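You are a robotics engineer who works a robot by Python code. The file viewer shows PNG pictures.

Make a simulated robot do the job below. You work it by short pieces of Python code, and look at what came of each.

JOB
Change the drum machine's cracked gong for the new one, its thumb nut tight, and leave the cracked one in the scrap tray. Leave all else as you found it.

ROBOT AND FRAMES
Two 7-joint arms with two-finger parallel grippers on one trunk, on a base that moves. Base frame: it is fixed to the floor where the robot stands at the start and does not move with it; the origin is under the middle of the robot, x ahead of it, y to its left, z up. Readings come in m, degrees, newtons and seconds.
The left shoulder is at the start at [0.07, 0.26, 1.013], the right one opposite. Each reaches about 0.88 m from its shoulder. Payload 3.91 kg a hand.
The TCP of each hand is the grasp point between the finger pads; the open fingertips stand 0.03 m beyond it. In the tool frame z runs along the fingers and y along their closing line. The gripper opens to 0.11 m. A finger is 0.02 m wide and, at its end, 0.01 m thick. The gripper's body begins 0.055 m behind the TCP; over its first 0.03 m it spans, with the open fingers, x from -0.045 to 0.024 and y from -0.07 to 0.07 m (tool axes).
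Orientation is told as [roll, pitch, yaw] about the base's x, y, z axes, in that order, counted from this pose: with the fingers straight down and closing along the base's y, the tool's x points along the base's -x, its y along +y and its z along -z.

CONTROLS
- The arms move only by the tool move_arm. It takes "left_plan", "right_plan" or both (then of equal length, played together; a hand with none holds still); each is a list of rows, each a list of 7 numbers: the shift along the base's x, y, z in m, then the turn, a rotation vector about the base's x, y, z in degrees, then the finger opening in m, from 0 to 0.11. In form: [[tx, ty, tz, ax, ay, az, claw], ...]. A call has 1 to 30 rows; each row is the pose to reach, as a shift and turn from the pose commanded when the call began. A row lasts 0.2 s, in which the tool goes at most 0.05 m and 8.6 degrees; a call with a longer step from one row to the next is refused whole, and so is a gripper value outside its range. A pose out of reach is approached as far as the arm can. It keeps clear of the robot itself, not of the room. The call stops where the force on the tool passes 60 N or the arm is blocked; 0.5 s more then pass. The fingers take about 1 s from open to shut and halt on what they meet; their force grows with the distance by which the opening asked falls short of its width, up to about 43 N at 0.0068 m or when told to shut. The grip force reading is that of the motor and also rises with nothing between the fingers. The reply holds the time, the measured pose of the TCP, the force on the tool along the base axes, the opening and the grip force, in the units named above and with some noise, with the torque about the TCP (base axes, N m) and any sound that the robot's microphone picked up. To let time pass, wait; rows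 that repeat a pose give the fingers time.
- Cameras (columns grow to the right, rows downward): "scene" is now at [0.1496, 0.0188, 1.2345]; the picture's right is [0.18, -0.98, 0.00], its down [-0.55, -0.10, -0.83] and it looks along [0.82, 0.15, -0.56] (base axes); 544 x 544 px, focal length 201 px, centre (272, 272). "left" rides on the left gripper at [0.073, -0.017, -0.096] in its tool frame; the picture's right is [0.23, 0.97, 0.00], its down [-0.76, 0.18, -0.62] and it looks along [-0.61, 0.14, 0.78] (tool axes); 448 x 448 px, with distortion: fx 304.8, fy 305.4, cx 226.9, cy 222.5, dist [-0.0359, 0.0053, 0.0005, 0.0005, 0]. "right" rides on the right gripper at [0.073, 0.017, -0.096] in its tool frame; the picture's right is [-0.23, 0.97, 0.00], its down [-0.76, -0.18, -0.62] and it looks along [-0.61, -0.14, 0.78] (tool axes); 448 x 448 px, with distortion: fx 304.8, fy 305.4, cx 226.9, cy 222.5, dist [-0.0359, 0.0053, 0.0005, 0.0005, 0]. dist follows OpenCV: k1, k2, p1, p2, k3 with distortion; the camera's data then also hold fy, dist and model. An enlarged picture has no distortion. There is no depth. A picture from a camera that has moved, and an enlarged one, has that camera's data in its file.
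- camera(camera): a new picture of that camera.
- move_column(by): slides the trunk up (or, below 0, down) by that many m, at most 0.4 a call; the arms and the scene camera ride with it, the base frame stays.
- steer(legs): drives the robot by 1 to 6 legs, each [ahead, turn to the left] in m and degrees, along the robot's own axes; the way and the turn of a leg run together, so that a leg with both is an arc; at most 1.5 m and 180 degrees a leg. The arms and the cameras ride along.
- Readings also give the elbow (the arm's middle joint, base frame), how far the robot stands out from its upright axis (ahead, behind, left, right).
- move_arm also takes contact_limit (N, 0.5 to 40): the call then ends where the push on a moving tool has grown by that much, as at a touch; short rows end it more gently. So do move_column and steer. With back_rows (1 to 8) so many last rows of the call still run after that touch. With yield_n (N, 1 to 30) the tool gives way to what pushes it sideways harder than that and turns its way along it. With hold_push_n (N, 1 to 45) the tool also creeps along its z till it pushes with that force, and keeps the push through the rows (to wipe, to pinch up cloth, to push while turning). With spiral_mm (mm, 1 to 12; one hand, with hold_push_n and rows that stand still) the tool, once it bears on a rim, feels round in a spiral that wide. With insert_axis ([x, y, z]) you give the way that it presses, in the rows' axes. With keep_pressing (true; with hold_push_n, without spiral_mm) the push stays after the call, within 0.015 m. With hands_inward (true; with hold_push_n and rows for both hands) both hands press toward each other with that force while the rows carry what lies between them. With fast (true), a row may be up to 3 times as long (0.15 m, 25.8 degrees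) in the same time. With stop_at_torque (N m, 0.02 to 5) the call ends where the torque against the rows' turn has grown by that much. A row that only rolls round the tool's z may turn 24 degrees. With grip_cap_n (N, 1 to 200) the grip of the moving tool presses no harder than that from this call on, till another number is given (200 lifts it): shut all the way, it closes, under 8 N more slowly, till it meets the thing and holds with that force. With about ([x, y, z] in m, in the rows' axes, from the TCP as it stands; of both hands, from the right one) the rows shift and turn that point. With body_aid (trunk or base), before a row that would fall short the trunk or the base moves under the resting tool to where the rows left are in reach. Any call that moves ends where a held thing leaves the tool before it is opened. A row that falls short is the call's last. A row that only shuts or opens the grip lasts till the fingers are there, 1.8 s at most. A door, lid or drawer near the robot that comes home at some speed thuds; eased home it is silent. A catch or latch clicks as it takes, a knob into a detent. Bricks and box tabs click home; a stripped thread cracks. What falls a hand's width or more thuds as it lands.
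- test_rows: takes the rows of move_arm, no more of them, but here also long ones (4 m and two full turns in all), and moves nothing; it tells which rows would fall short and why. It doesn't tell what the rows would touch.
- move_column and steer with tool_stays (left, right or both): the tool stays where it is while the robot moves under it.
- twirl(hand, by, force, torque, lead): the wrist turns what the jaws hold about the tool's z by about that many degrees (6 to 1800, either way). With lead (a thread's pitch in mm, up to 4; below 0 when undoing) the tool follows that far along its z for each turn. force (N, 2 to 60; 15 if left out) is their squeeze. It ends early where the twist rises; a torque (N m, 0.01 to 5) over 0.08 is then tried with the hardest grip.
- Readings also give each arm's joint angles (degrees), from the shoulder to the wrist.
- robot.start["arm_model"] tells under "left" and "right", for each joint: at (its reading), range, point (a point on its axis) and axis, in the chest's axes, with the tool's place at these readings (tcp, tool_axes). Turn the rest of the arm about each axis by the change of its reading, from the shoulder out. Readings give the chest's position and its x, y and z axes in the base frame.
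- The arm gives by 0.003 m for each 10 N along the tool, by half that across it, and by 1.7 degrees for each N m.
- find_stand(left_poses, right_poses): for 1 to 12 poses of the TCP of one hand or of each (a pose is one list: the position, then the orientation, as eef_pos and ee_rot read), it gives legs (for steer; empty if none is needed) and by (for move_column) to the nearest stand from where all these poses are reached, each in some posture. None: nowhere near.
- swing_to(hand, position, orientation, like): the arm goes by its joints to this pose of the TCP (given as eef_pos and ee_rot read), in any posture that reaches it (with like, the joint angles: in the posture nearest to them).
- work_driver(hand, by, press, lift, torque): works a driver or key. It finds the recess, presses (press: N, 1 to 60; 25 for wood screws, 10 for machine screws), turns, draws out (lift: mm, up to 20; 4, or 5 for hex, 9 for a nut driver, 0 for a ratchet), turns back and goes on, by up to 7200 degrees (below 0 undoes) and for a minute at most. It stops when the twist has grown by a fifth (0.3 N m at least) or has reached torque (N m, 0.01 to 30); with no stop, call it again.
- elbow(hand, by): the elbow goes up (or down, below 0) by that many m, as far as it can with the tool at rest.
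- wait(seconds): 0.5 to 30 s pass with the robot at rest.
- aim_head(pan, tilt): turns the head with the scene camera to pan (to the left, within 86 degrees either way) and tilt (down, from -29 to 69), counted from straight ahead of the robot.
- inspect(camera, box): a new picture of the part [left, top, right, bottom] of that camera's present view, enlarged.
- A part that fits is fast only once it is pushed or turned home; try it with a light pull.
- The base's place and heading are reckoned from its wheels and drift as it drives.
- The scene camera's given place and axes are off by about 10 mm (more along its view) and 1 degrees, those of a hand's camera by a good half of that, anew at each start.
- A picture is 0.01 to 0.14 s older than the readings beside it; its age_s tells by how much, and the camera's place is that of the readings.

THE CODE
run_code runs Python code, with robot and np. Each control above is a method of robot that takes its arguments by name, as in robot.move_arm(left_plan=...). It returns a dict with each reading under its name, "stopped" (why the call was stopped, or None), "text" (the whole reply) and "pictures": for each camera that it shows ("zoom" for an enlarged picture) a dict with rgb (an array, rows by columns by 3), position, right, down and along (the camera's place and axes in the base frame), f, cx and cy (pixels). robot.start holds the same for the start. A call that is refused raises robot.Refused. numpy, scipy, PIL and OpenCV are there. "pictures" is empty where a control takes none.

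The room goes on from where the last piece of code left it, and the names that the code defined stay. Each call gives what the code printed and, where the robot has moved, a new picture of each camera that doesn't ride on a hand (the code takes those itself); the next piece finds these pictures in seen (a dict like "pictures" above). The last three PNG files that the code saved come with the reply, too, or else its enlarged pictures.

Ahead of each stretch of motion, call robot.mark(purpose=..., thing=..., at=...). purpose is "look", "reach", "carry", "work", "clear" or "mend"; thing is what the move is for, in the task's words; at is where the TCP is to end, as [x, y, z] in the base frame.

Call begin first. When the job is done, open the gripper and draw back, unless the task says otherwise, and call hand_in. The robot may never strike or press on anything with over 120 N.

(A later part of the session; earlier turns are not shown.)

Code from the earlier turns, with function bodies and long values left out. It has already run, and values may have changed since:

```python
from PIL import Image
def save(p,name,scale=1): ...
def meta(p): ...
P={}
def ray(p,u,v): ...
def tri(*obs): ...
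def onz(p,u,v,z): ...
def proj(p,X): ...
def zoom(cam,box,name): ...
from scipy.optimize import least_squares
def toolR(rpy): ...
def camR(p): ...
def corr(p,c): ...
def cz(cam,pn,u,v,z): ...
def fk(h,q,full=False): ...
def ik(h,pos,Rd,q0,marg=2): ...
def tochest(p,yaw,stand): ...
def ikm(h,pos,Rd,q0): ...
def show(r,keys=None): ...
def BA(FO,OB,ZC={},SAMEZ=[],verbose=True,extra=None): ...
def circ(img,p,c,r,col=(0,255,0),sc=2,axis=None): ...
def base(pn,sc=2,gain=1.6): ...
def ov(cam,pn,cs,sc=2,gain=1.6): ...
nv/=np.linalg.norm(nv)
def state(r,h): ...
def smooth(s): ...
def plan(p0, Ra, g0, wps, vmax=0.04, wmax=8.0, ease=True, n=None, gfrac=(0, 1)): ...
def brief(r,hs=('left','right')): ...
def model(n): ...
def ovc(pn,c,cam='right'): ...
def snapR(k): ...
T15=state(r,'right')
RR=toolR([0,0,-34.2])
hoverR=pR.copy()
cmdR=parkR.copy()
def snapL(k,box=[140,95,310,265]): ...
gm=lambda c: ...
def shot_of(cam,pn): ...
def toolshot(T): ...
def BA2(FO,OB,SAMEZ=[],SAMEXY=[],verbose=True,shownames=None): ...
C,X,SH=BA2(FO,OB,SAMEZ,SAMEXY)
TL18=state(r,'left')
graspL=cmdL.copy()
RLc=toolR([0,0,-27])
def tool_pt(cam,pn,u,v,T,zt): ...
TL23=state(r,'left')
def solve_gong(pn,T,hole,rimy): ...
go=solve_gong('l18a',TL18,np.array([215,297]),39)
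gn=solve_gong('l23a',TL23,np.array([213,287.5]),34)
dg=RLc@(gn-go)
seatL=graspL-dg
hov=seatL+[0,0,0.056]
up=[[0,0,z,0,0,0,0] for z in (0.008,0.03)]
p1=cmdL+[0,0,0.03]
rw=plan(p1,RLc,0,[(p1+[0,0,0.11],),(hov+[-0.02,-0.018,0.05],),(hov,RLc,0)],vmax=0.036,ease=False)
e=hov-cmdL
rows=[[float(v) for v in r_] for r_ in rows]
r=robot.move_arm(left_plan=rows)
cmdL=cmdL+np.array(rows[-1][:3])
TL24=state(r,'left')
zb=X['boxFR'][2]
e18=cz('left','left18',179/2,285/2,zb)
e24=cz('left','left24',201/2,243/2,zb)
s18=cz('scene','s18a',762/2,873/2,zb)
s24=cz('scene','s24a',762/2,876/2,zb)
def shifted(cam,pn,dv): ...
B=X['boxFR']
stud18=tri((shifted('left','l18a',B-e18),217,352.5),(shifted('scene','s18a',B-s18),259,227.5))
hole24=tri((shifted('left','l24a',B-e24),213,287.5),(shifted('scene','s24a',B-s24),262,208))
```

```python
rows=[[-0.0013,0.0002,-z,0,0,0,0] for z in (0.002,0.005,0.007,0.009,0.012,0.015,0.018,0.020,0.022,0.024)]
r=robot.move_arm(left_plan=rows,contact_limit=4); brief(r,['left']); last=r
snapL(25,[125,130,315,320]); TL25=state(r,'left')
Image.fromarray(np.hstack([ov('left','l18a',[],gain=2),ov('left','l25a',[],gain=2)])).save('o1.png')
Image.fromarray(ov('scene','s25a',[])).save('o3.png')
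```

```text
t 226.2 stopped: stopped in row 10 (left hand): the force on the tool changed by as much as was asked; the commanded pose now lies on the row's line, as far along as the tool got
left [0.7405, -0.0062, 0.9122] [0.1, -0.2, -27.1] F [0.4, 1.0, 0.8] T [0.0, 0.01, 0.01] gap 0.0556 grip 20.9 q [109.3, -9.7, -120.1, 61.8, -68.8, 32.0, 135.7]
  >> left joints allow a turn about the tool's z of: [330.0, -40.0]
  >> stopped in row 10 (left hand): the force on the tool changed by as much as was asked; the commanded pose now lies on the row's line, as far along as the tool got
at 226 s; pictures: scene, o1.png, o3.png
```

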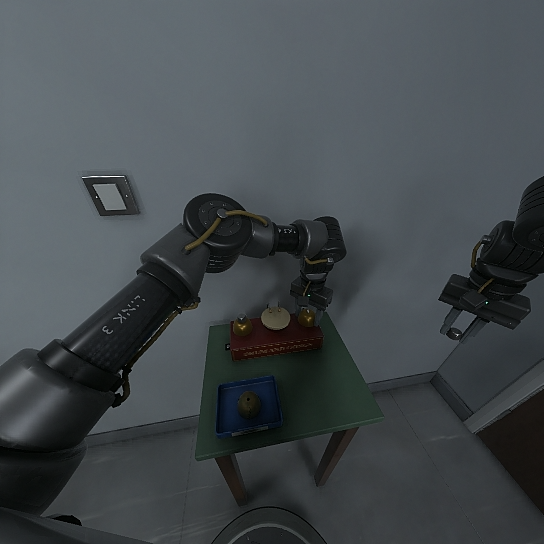

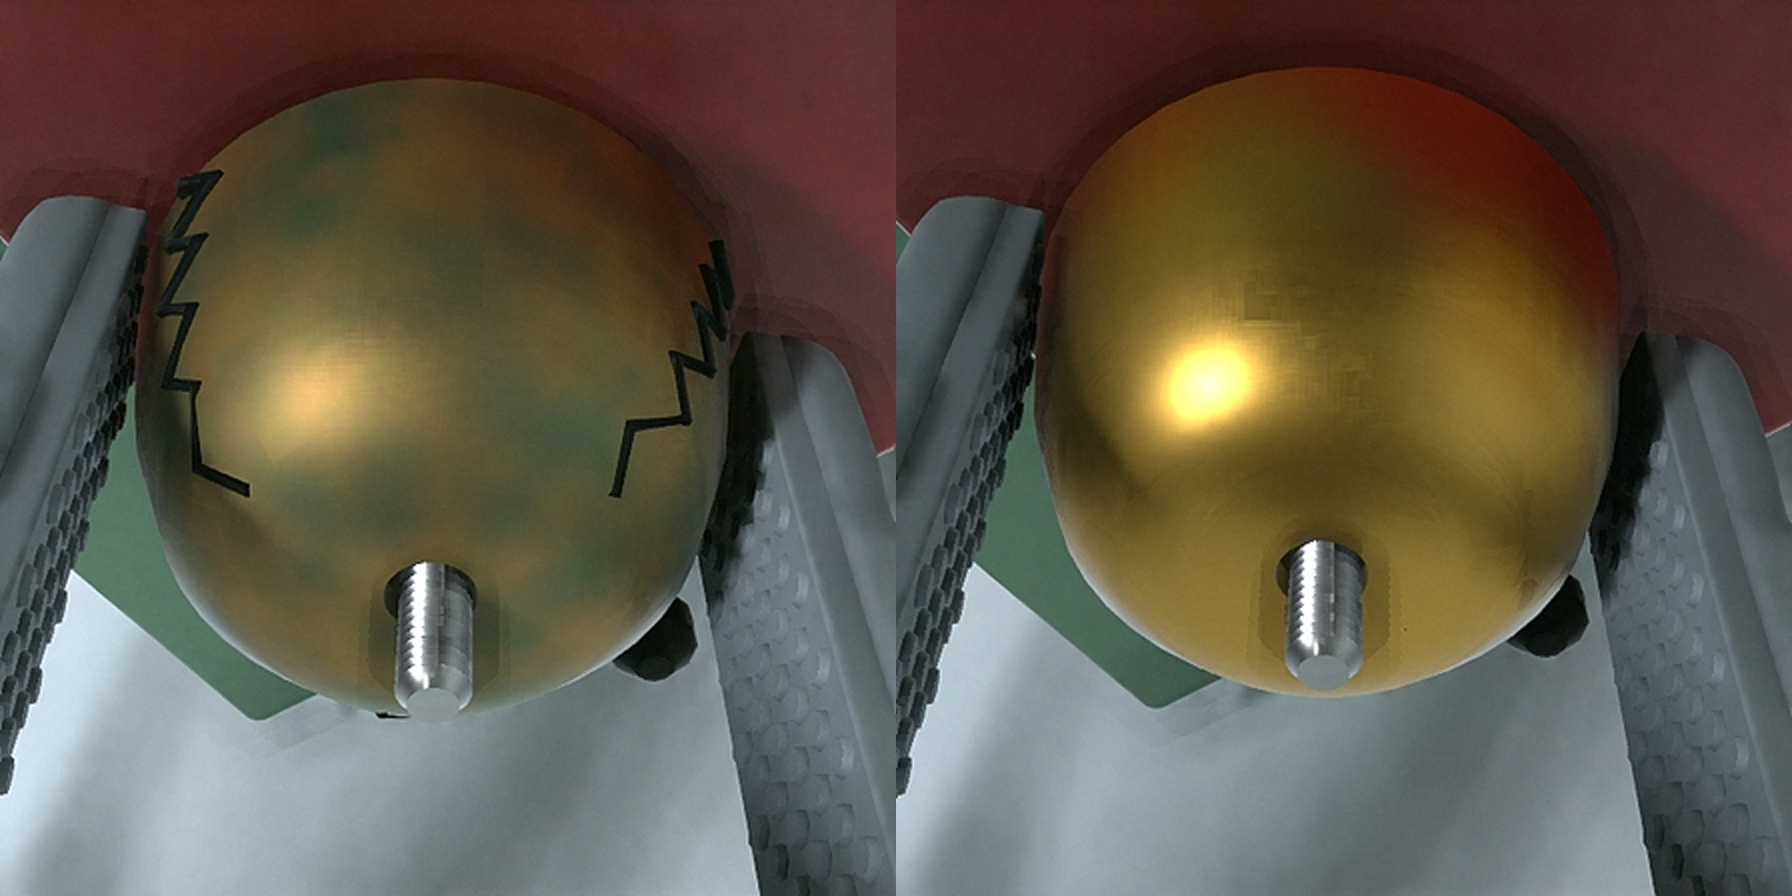

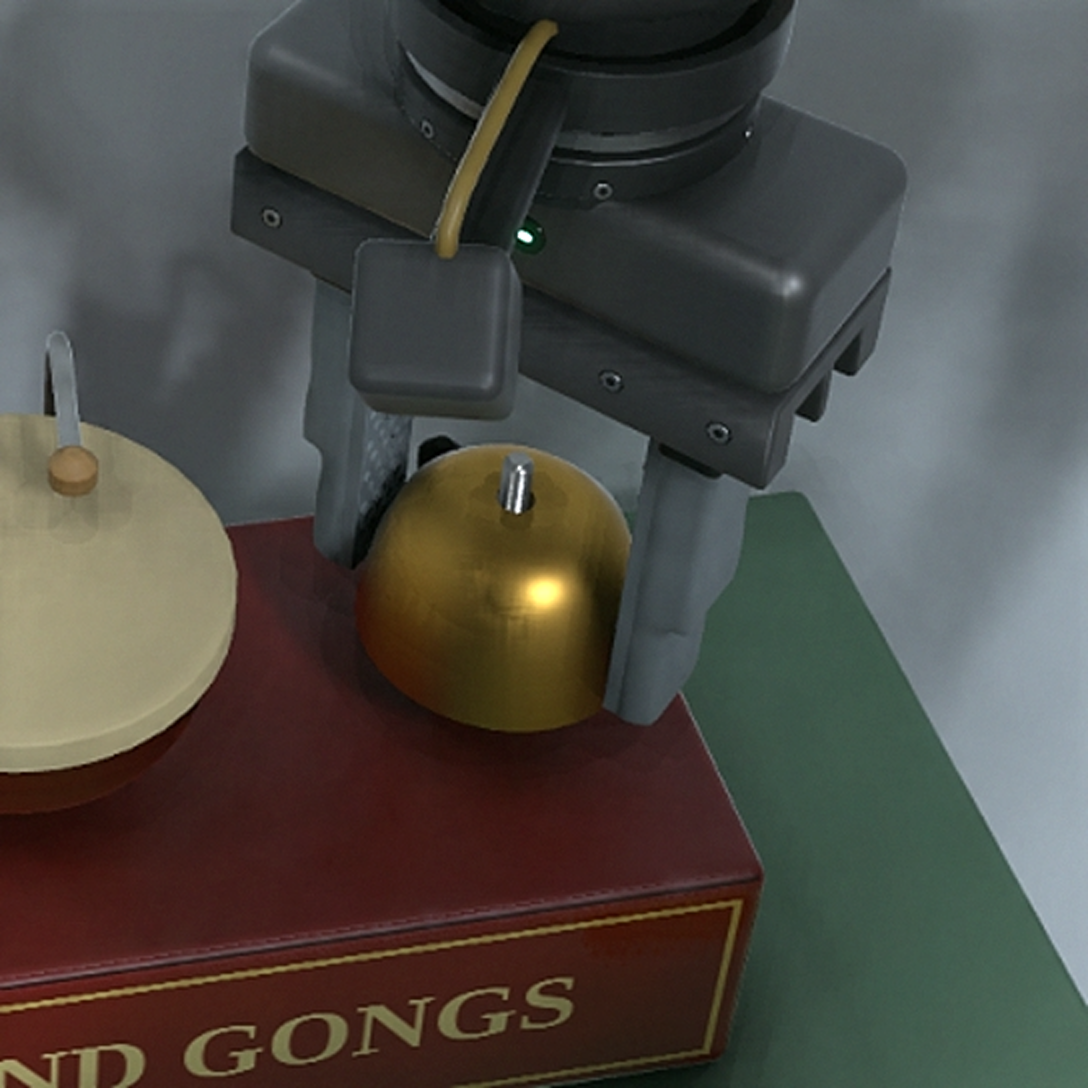

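```python
robot.mark(purpose="clear",thing="new gong",at=[0.56,0.245,1.10])
r=robot.move_arm(left_plan=[[0,0,0,0,0,0,0.072]]); brief(r,['left'])
zoom('left',[125,130,315,320],'l26a')
cmdL=np.array([0.7400,-0.0056,0.912])
up=[[0,0,z,0,0,0,0.072] for z in (0.012,0.04)]
p1=cmdL+[0,0,0.04]; parkL=np.array([0.56,0.245,1.10])
rw=plan(p1,RLc,0.072,[(p1+[0,0,0.10],),([0.62,0.15,1.10],),(parkL,RLc,0.072)],n=13,ease=False)
rowsL=up+[[r_[0],r_[1],r_[2]+0.04]+r_[3:] for r_ in rw]
rowsL+= [rowsL[-1]]*2
hv=hoverR+[0,0,-0.004]
rowsR=[[0,0,0,0,0,0,0]]*4+plan(cmdR,RR,0,[([0.73,-0.10,1.03],),(hv,RR,0)],n=13)
rowsL=[[float(v) for v in r_] for r_ in rowsL]
print(len(rowsL),len(rowsR)); 
aL=np.array(rowsL)[:,:3]+cmdL; aR=np.array(rowsR)[:,:3]+cmdR
print(np.linalg.norm(aL-aR,axis=1).round(2), np.linalg.norm(np.diff(aL,axis=0),axis=1).max(),np.linalg.norm(np.diff(aR,axis=0),axis=1).max())
tr=robot.test_rows(left_plan=rowsL,right_plan=rowsR)['text']; print(tr)
if tr.startswith('every'):
    robot.mark(purpose="carry",thing="thumb nut",at=[0.7415,-0.006,0.947])
    r=robot.move_arm(left_plan=rowsL,right_plan=rowsR); brief(r); last=r; cmdL=parkL.copy(); cmdR=hv.copy()
    P['right27']=robot.camera(camera='right')['pictures']['right']; T27=state(r,'right')
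    zoom('right',[165,85,315,235],'r27a'); zoom('scene',[275,280,345,350],'s27a')
    Image.fromarray(np.hstack([ov('right','r15a',[],gain=2),ov('right','r27a',[],gain=2)])).save('o1.png')
    Image.fromarray(np.hstack([ov('scene','s15a',[],sc=3,gain=2)[350:1150,450:1150],ov('scene','s27a',[],sc=3,gain=2)[350:1150,450:1150]])).save('o2.png')
    Image.fromarray(np.hstack([ov('left','l17a',[],gain=2),ov('left','l26a',[],gain=2)])).save('o3.png')
```

```text
t 226.8 stopped: None
left [0.7407, -0.0064, 0.9118] [0.1, -0.1, -27.1] F [0.0, -0.1, -0.4] T [0.01, -0.01, -0.02] gap 0.0719 grip 0.0 q [109.2, -9.8, -120.1, 61.7, -68.8, 32.0, 135.6]
  >> left_mean force: [0.08, 0.15, 0.33]
  >> right_mean force: [-0.11, -0.04, -0.74]
  >> left joints allow a turn about the tool's z of: [330.0, -40.0]
17 17
[0.34 0.33 0.33 0.34 0.32 0.31 0.3  0.29 0.28 0.28 0.29 0.3  0.31 0.33
 0.35 0.34 0.34] 0.03249311293864255 0.034438482413520356
every row is in reach
t 230.6 stopped: None
left [0.5606, 0.2458, 1.1008] [0.0, -0.2, -27.1] F [-0.4, 0.3, -0.4] T [-0.02, 0.0, -0.04] gap 0.0719 grip 0.0 q [146.1, 34.4, -117.1, 121.6, -72.8, 41.7, 145.7]
right [0.7368, -0.0027, 0.9718] [-0.1, 0.0, -34.3] F [0.1, 0.0, -1.4] T [0.03, 0.02, 0.0] gap 0.0237 grip 42.9 q [118.6, -10.7, -126.5, 64.5, -63.2, 43.0, -159.7]
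  >> left joints allow a turn about the tool's z of: [320.0, -20.0]
  >> right joints allow a turn about the tool's z of: [340.0, -30.0]
at 231 s; pictures: scene, o1.png, o2.png, o3.png
```

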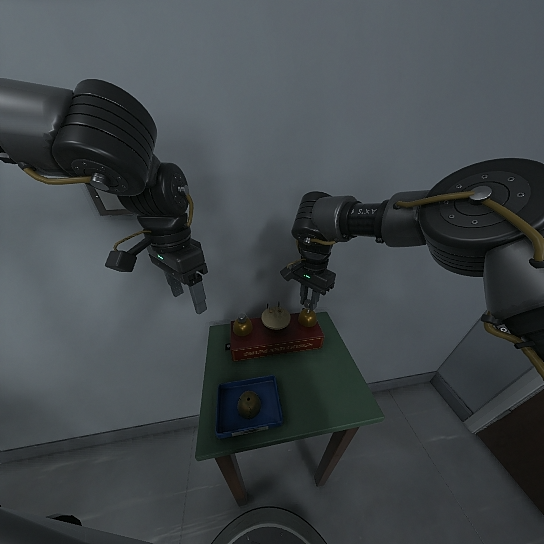

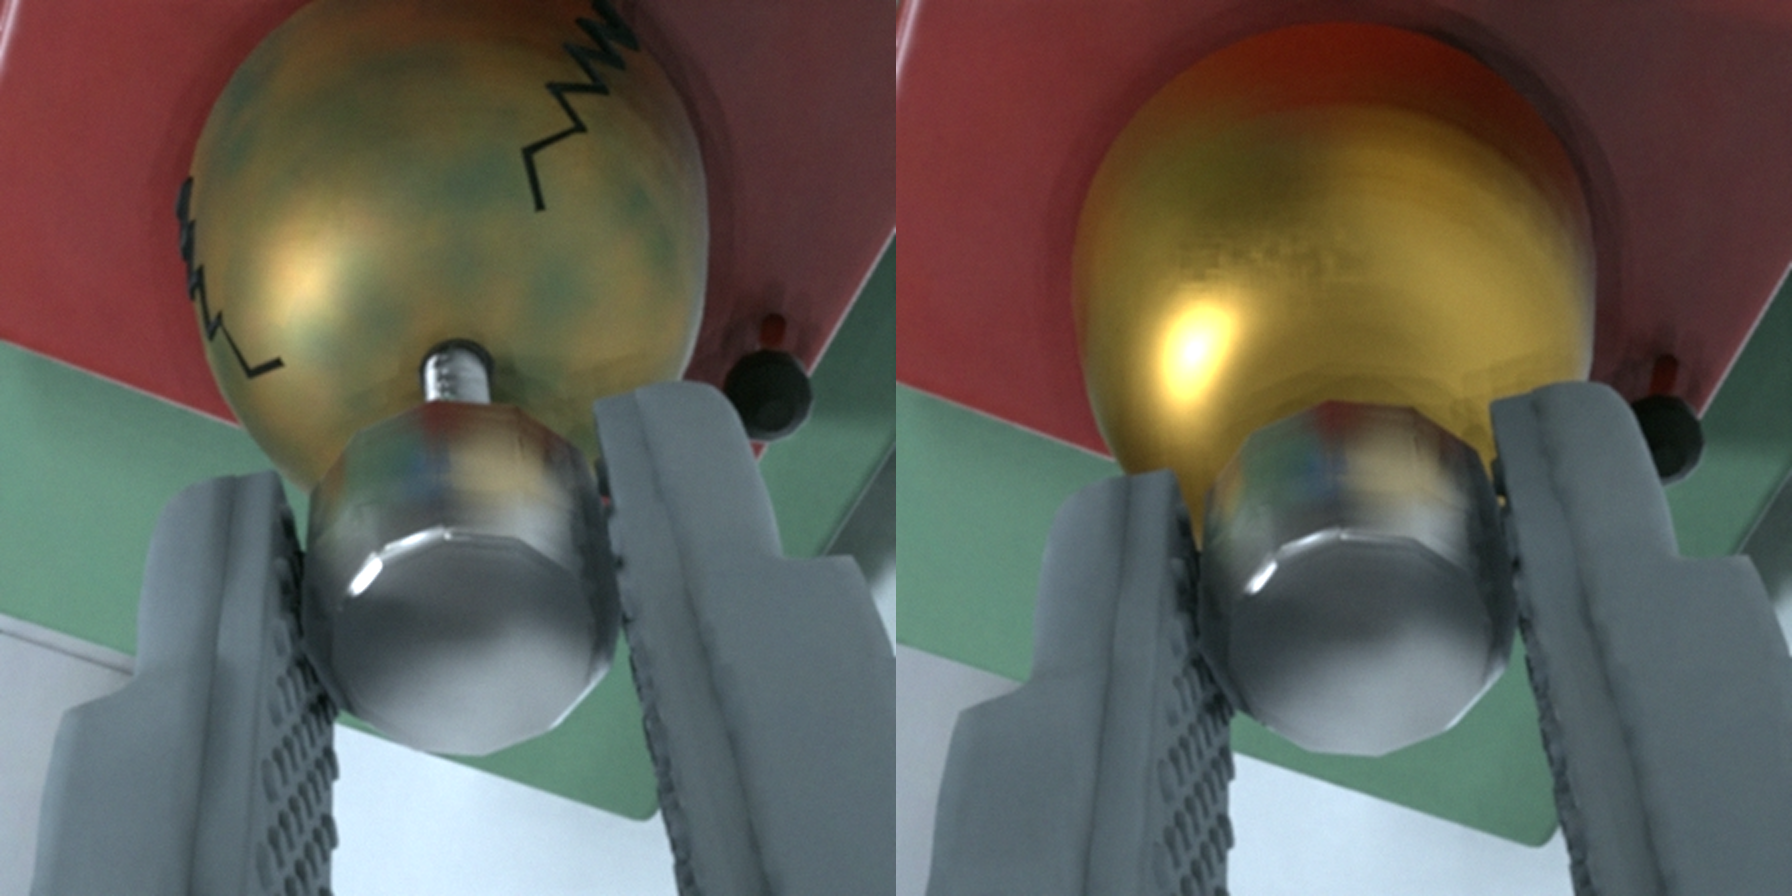

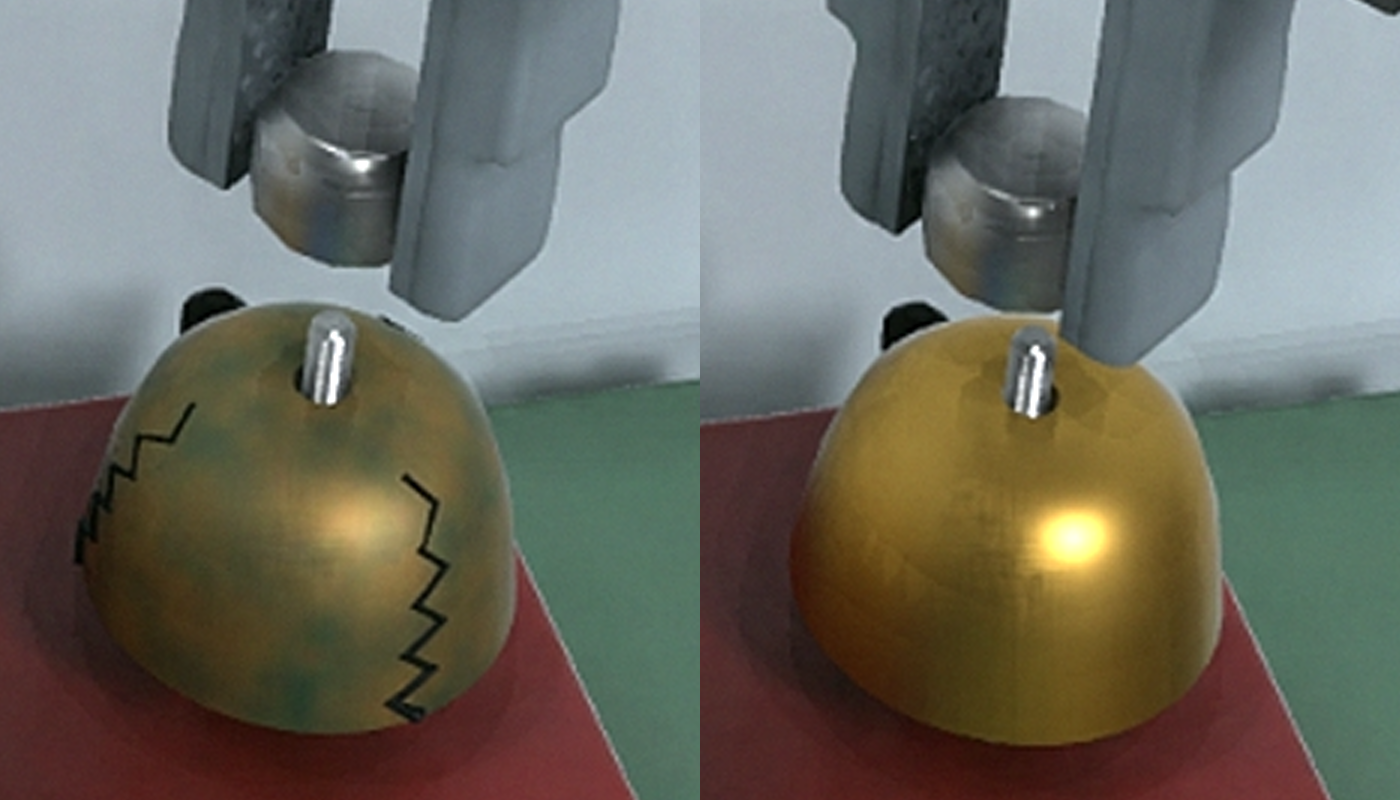

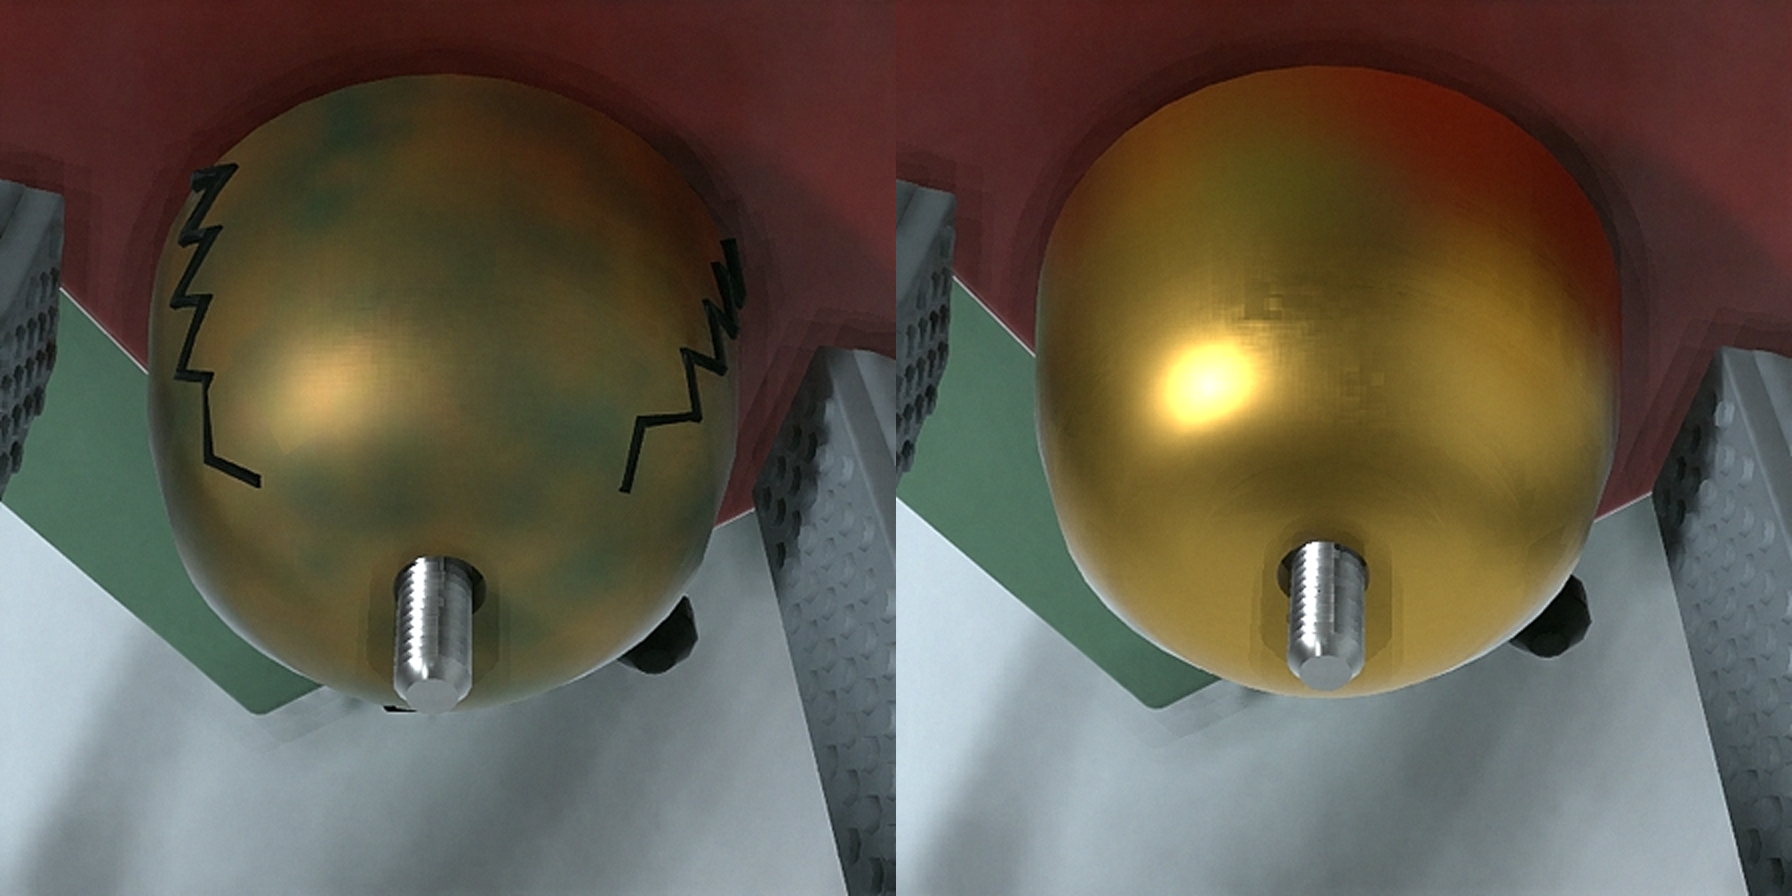

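```python
Image.fromarray(np.hstack([ov('right','right14',[],gain=2)[:620],ov('right','right27',[],gain=2)[:620]])).save('o1.png')
Image.fromarray(np.hstack([ov('right','right13',[],gain=2)[:620],ov('right','right15',[],gain=2)[:620]])).save('o2.png')
Image.fromarray(np.hstack([ov('scene','s14a',[],sc=3,gain=2)[350:1400,450:1250],ov('scene','s27a',[],sc=3,gain=2)[350:1400,450:1250]])).save('o3.png')
```

```text
at 231 s; pictures: o1.png, o2.png, o3.png
```

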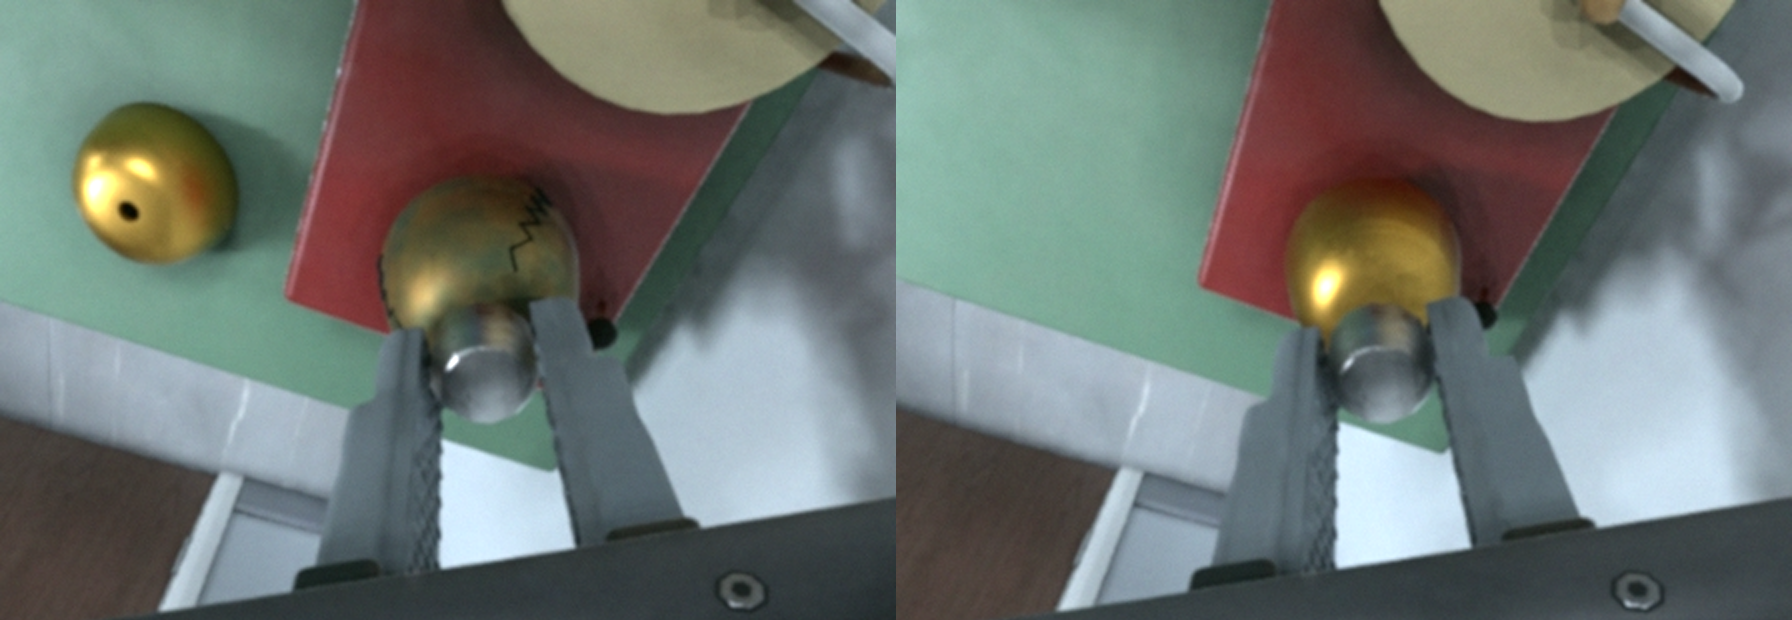

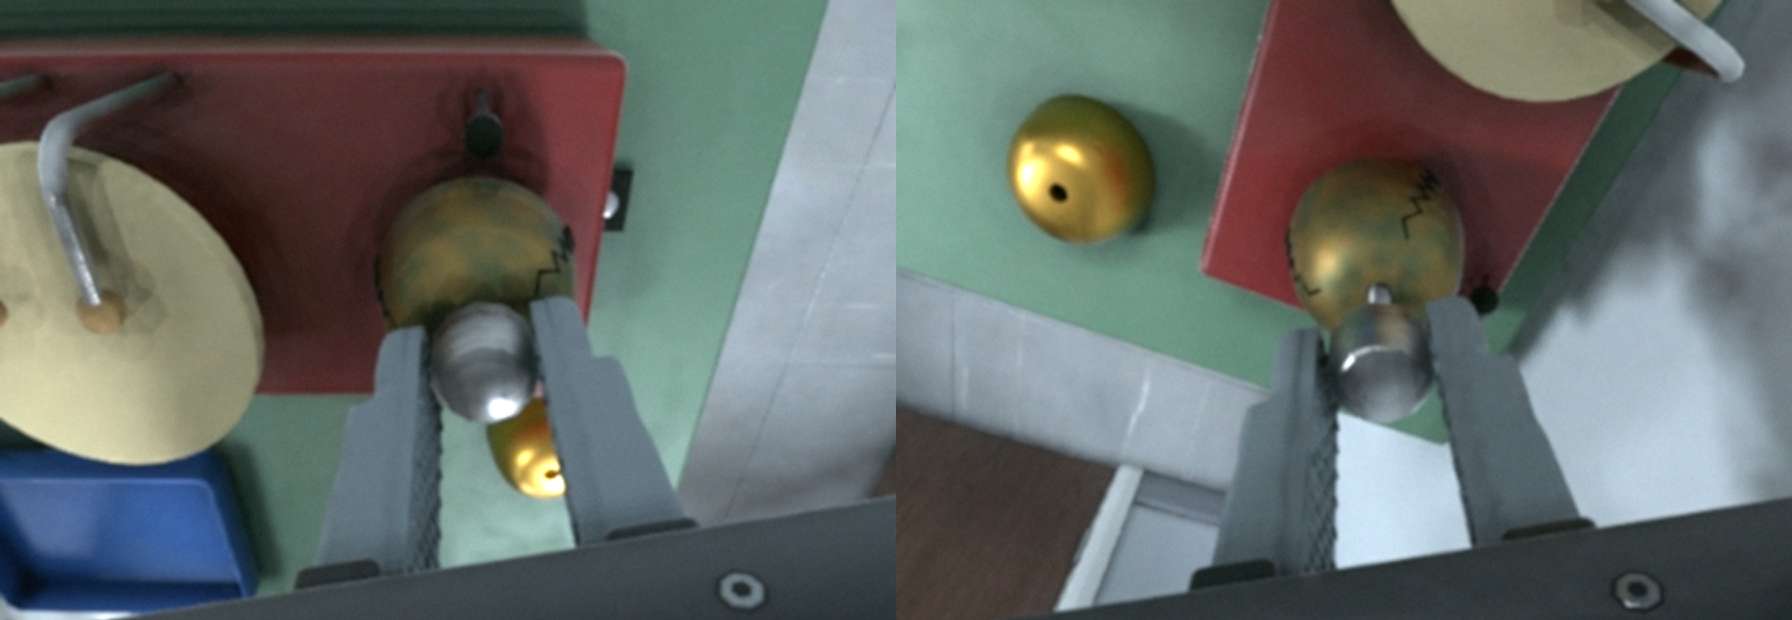

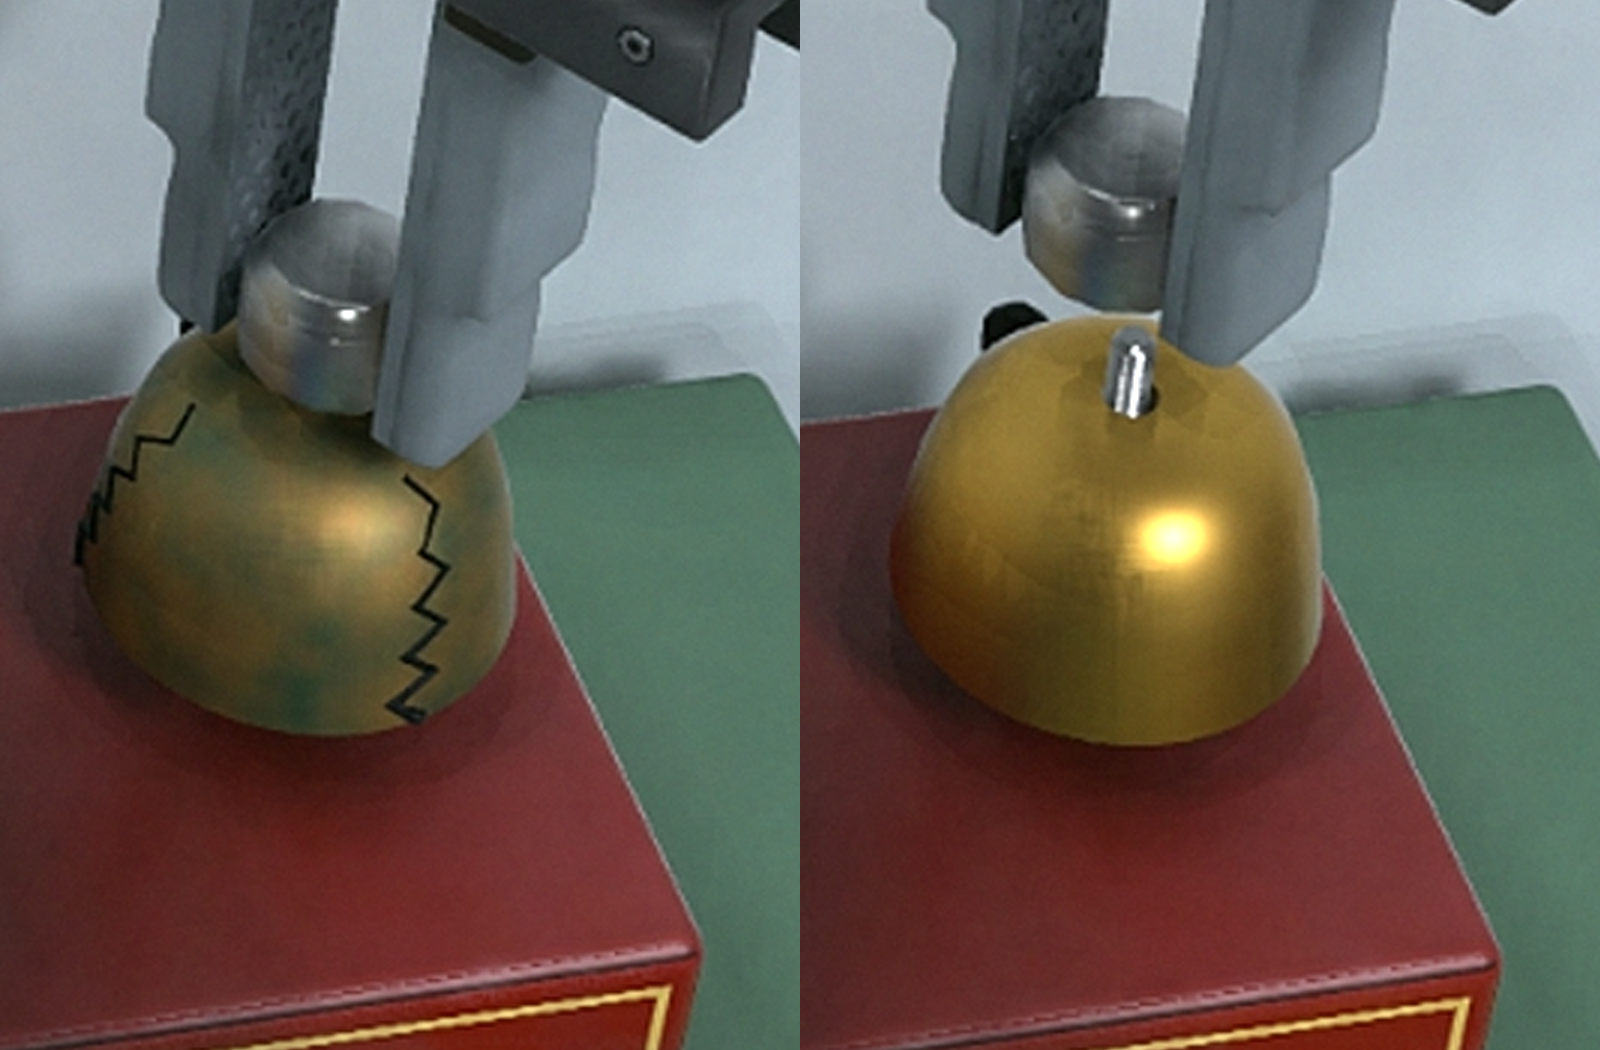

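```python
hamR=X['stud']*[1,1,0]+nv*0.0385+[0,0,0.8863]
T14=(np.array([0.7414,-0.0065,0.9489]),toolR([0,0,-34.3]))
obs={14:[('right14',143,148.5,X['boxFR']),('r14a',404.5,246,hamR),('right14',276.5,235,X['tabBR'])],
15:[('right15',153,135.5,X['boxFR']),('r15a',384,197,hamR),('r15a',326,410.5,X['tabBR'])],
27:[('right27',151.5,143,X['boxFR']),('r27a',381,220,hamR),('r27a',324.5,423.5,X['tabBR'])]}
Ts={14:T14,15:T15,27:T27}; tcp={}
for k in obs:
    ds=[ (np.array(Xw)-cz('right',pn,u,v,Xw[2]))[:2] for pn,u,v,Xw in obs[k]]
    print(k,np.round(np.array(ds)*1000,1).tolist())
    tcp[k]=Ts[k][0][:2]+np.mean(ds[:2],0); print('   tcp',tcp[k].round(4),Ts[k][0][2])
def sc(pn,x,y): return ((x+450)/3,(y+350)/3)
c14=B-cz('scene','s14a',*sc(0,697,946),zb); c27=B-cz('scene','s27a',*sc(0,697,960),zb)
n14=onz(shifted('scene','s14a',c14),*sc(0,347,314),0.9489-0.0155); n27=onz(shifted('scene','s27a',c27),*sc(0,332,210),0.9718-0.0155)
print('scene: nut14-nut27',(n14-n27).round(4),' right cam:',(tcp[14]-tcp[27]).round(4))
```

```text
14 [[0.5, 0.1], [-0.1, -0.2], [0.7, -0.7]]
   tcp [ 0.7416 -0.0065] 0.9489
15 [[0.3, 0.7], [0.3, 0.6], [-0.4, 0.4]]
   tcp [ 0.7392 -0.0055] 0.974
27 [[-1.5, 0.3], [-1.3, -0.7], [-2.2, -0.7]]
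   tcp [ 0.7354 -0.0029] 0.9718
scene: nut14-nut27 [ 0.0036 -0.0041 -0.0229]  right cam: [ 0.0062 -0.0036]
at 231 s; pictures: none, as the robot has not moved
```

```python
d=np.array([0.0050,-0.0038,-0.014])
rows=[[d[0]*min(1,s*1.6),d[1]*min(1,s*1.6),d[2]*s,0,0,0,0] for s in (0.3,0.7,1.0)]
r=robot.move_arm(right_plan=rows); brief(r,['right']); last=r; T28=state(r,'right')
P['right28']=robot.camera(camera='right')['pictures']['right']
zoom('right',[165,85,315,235],'r28a'); zoom('scene',[275,280,345,350],'s28a')
Image.fromarray(np.hstack([ov('right','right14',[],gain=2)[:620],ov('right','right28',[],gain=2)[:620]])).save('o1.png')
Image.fromarray(np.hstack([ov('right','r14a',[],gain=2),ov('right','r28a',[],gain=2)])).save('o2.png')
Image.fromarray(np.hstack([ov('scene','s14a',[],sc=3,gain=2)[350:1400,450:1250],ov('scene','s28a',[],sc=3,gain=2)[350:1400,450:1250]])).save('o3.png')
```

```text
t 231.5 stopped: None
right [0.7453, -0.0099, 0.9588] [-0.1, 0.1, -34.3] F [0.4, 1.0, -1.3] T [0.02, 0.02, 0.03] gap 0.0237 grip 42.5 q [117.1, -10.4, -127.6, 63.7, -62.2, 42.3, -160.4]
  >> right joints allow a turn about the tool's z of: [340.0, -30.0]
at 232 s; pictures: scene, o1.png, o2.png, o3.png
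```

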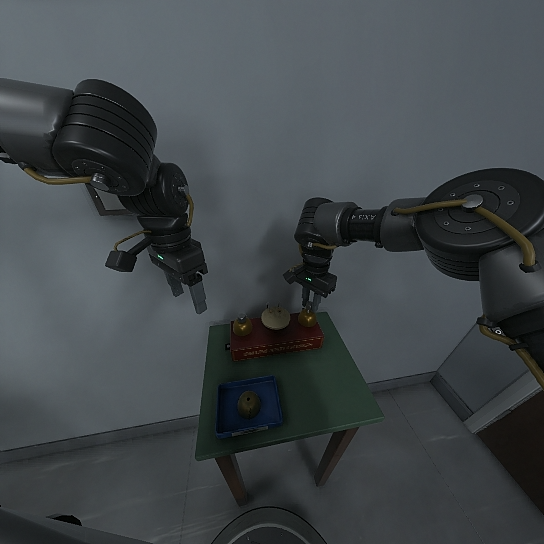

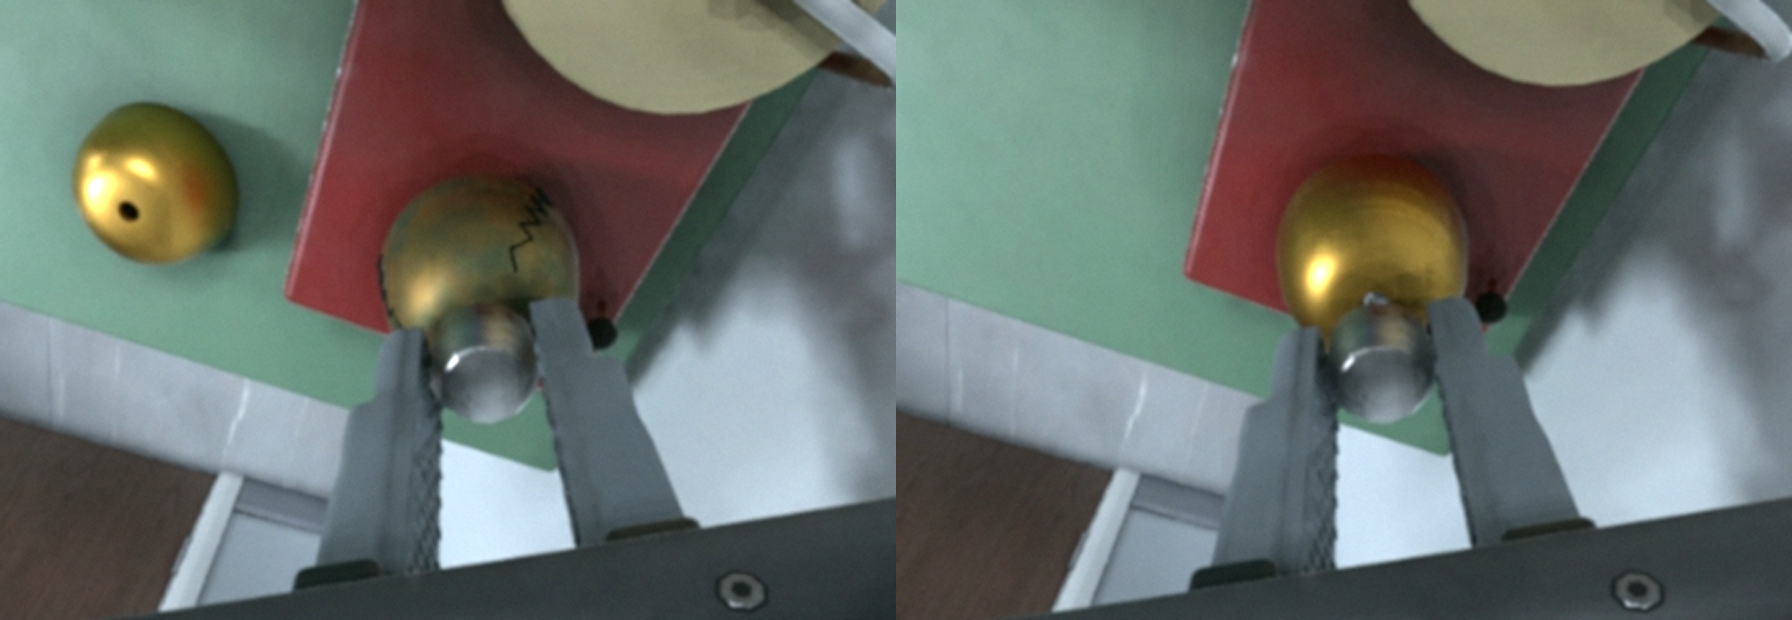

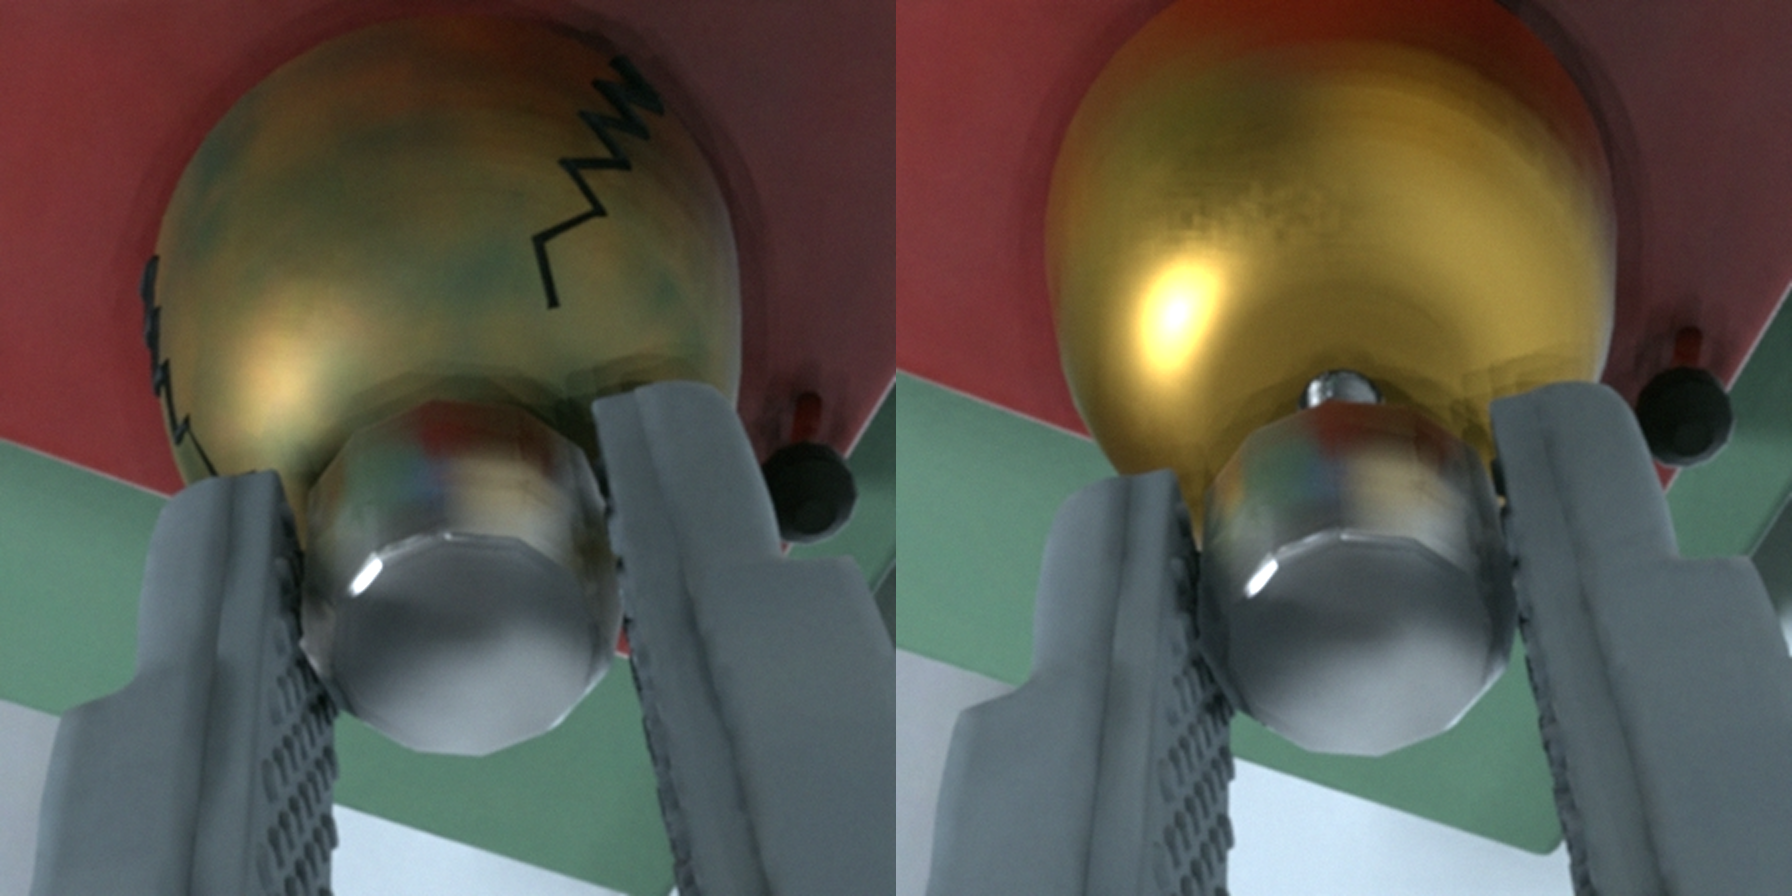

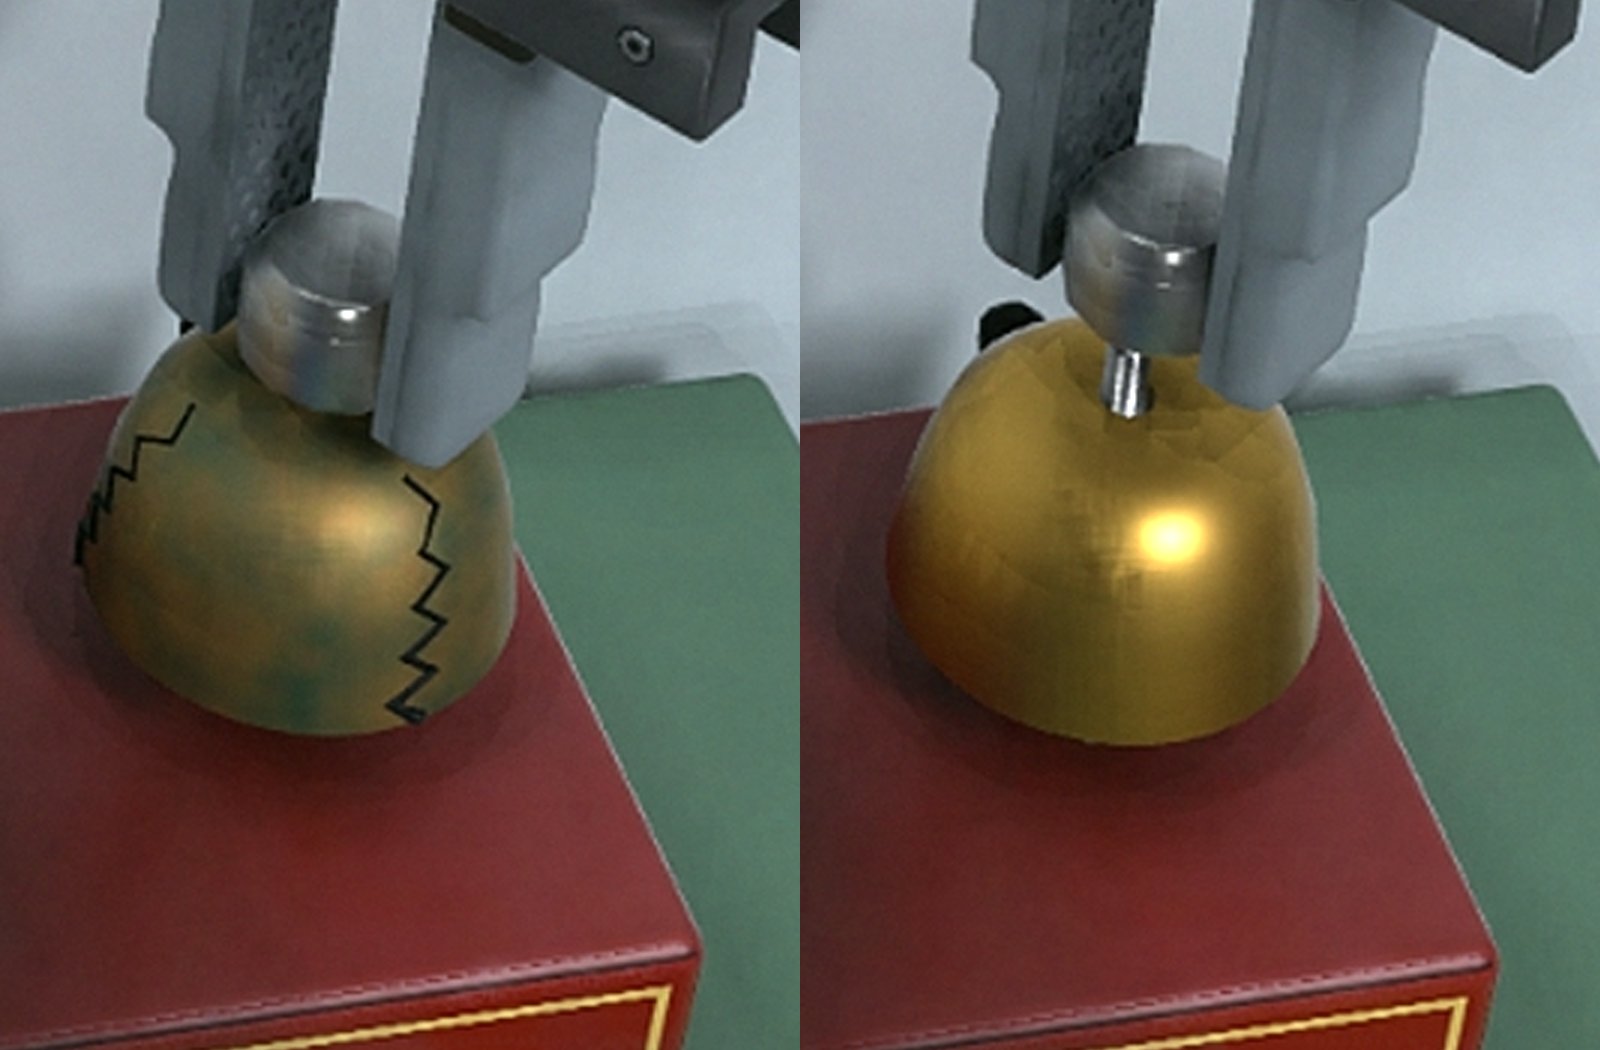

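```python
obs[28]=[('right28',(1185-896)/2,274/2,X['boxFR']),('r28a',(1684-896)/2,415/2,hamR),('r28a',(1552-896)/2,855/2,X['tabBR'])]
Ts[28]=T28;k=28
ds=[ (np.array(Xw)-cz('right',pn,u,v,Xw[2]))[:2] for pn,u,v,Xw in obs[k]]; print(np.round(np.array(ds)*1000,1).tolist())
tcp[k]=Ts[k][0][:2]+np.mean(ds[:2],0); print(tcp[k])
c28=B-cz('scene','s28a',*sc(0,694,960),zb)
n28=onz(shifted('scene','s28a',c28),*sc(0,372,258),0.9588-0.0155)
print('scene: nut14-nut28',(n14-n28).round(4),' right cam:',(tcp[14]-tcp[28]).round(4),'reading',T14[0]-T28[0])
```

```text
[[-0.9, -0.5], [-1.1, -0.3], [-1.8, -0.3]]
[ 0.74428177 -0.01026541]
scene: nut14-nut28 [-0.0031  0.0023 -0.0099]  right cam: [-0.0027  0.0038] reading [-0.0039  0.0034 -0.0099]
at 232 s; pictures: none, as the robot has not moved
```

```python
rows=[[-0.003,0.0032,-z,0,0,0,0] for z in (0.001,0.002,0.004,0.006,0.008,0.010,0.012,0.014)]
r=robot.move_arm(right_plan=rows,contact_limit=5); brief(r,['right']); last=r; T29=state(r,'right')
P['right29']=robot.camera(camera='right')['pictures']['right']
zoom('right',[165,85,315,235],'r29a'); zoom('scene',[275,280,345,350],'s29a')
Image.fromarray(np.hstack([ov('right','r14a',[],gain=2),ov('right','r29a',[],gain=2)])).save('o2.png')
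Image.fromarray(np.hstack([ov('scene','s14a',[],sc=3,gain=2)[350:1400,450:1250],ov('scene','s29a',[],sc=3,gain=2)[350:1400,450:1250]])).save('o3.png')
```

```text
t 233.7 stopped: stopped in row 8 (right hand): the force on the tool changed by as much as was asked; the commanded pose now lies on the row's line, as far along as the tool got
right [0.742, -0.0063, 0.946] [-0.1, 0.0, -34.3] F [0.7, -2.2, 0.6] T [-0.08, -0.01, -0.01] gap 0.0237 grip 42.5 q [116.1, -10.4, -127.3, 64.5, -61.8, 40.8, -159.3]
  >> right joints allow a turn about the tool's z of: [340.0, -30.0]
  >> stopped in row 8 (right hand): the force on the tool changed by as much as was asked; the commanded pose now lies on the row's line, as far along as the tool got
at 234 s; pictures: scene, o2.png, o3.png
```

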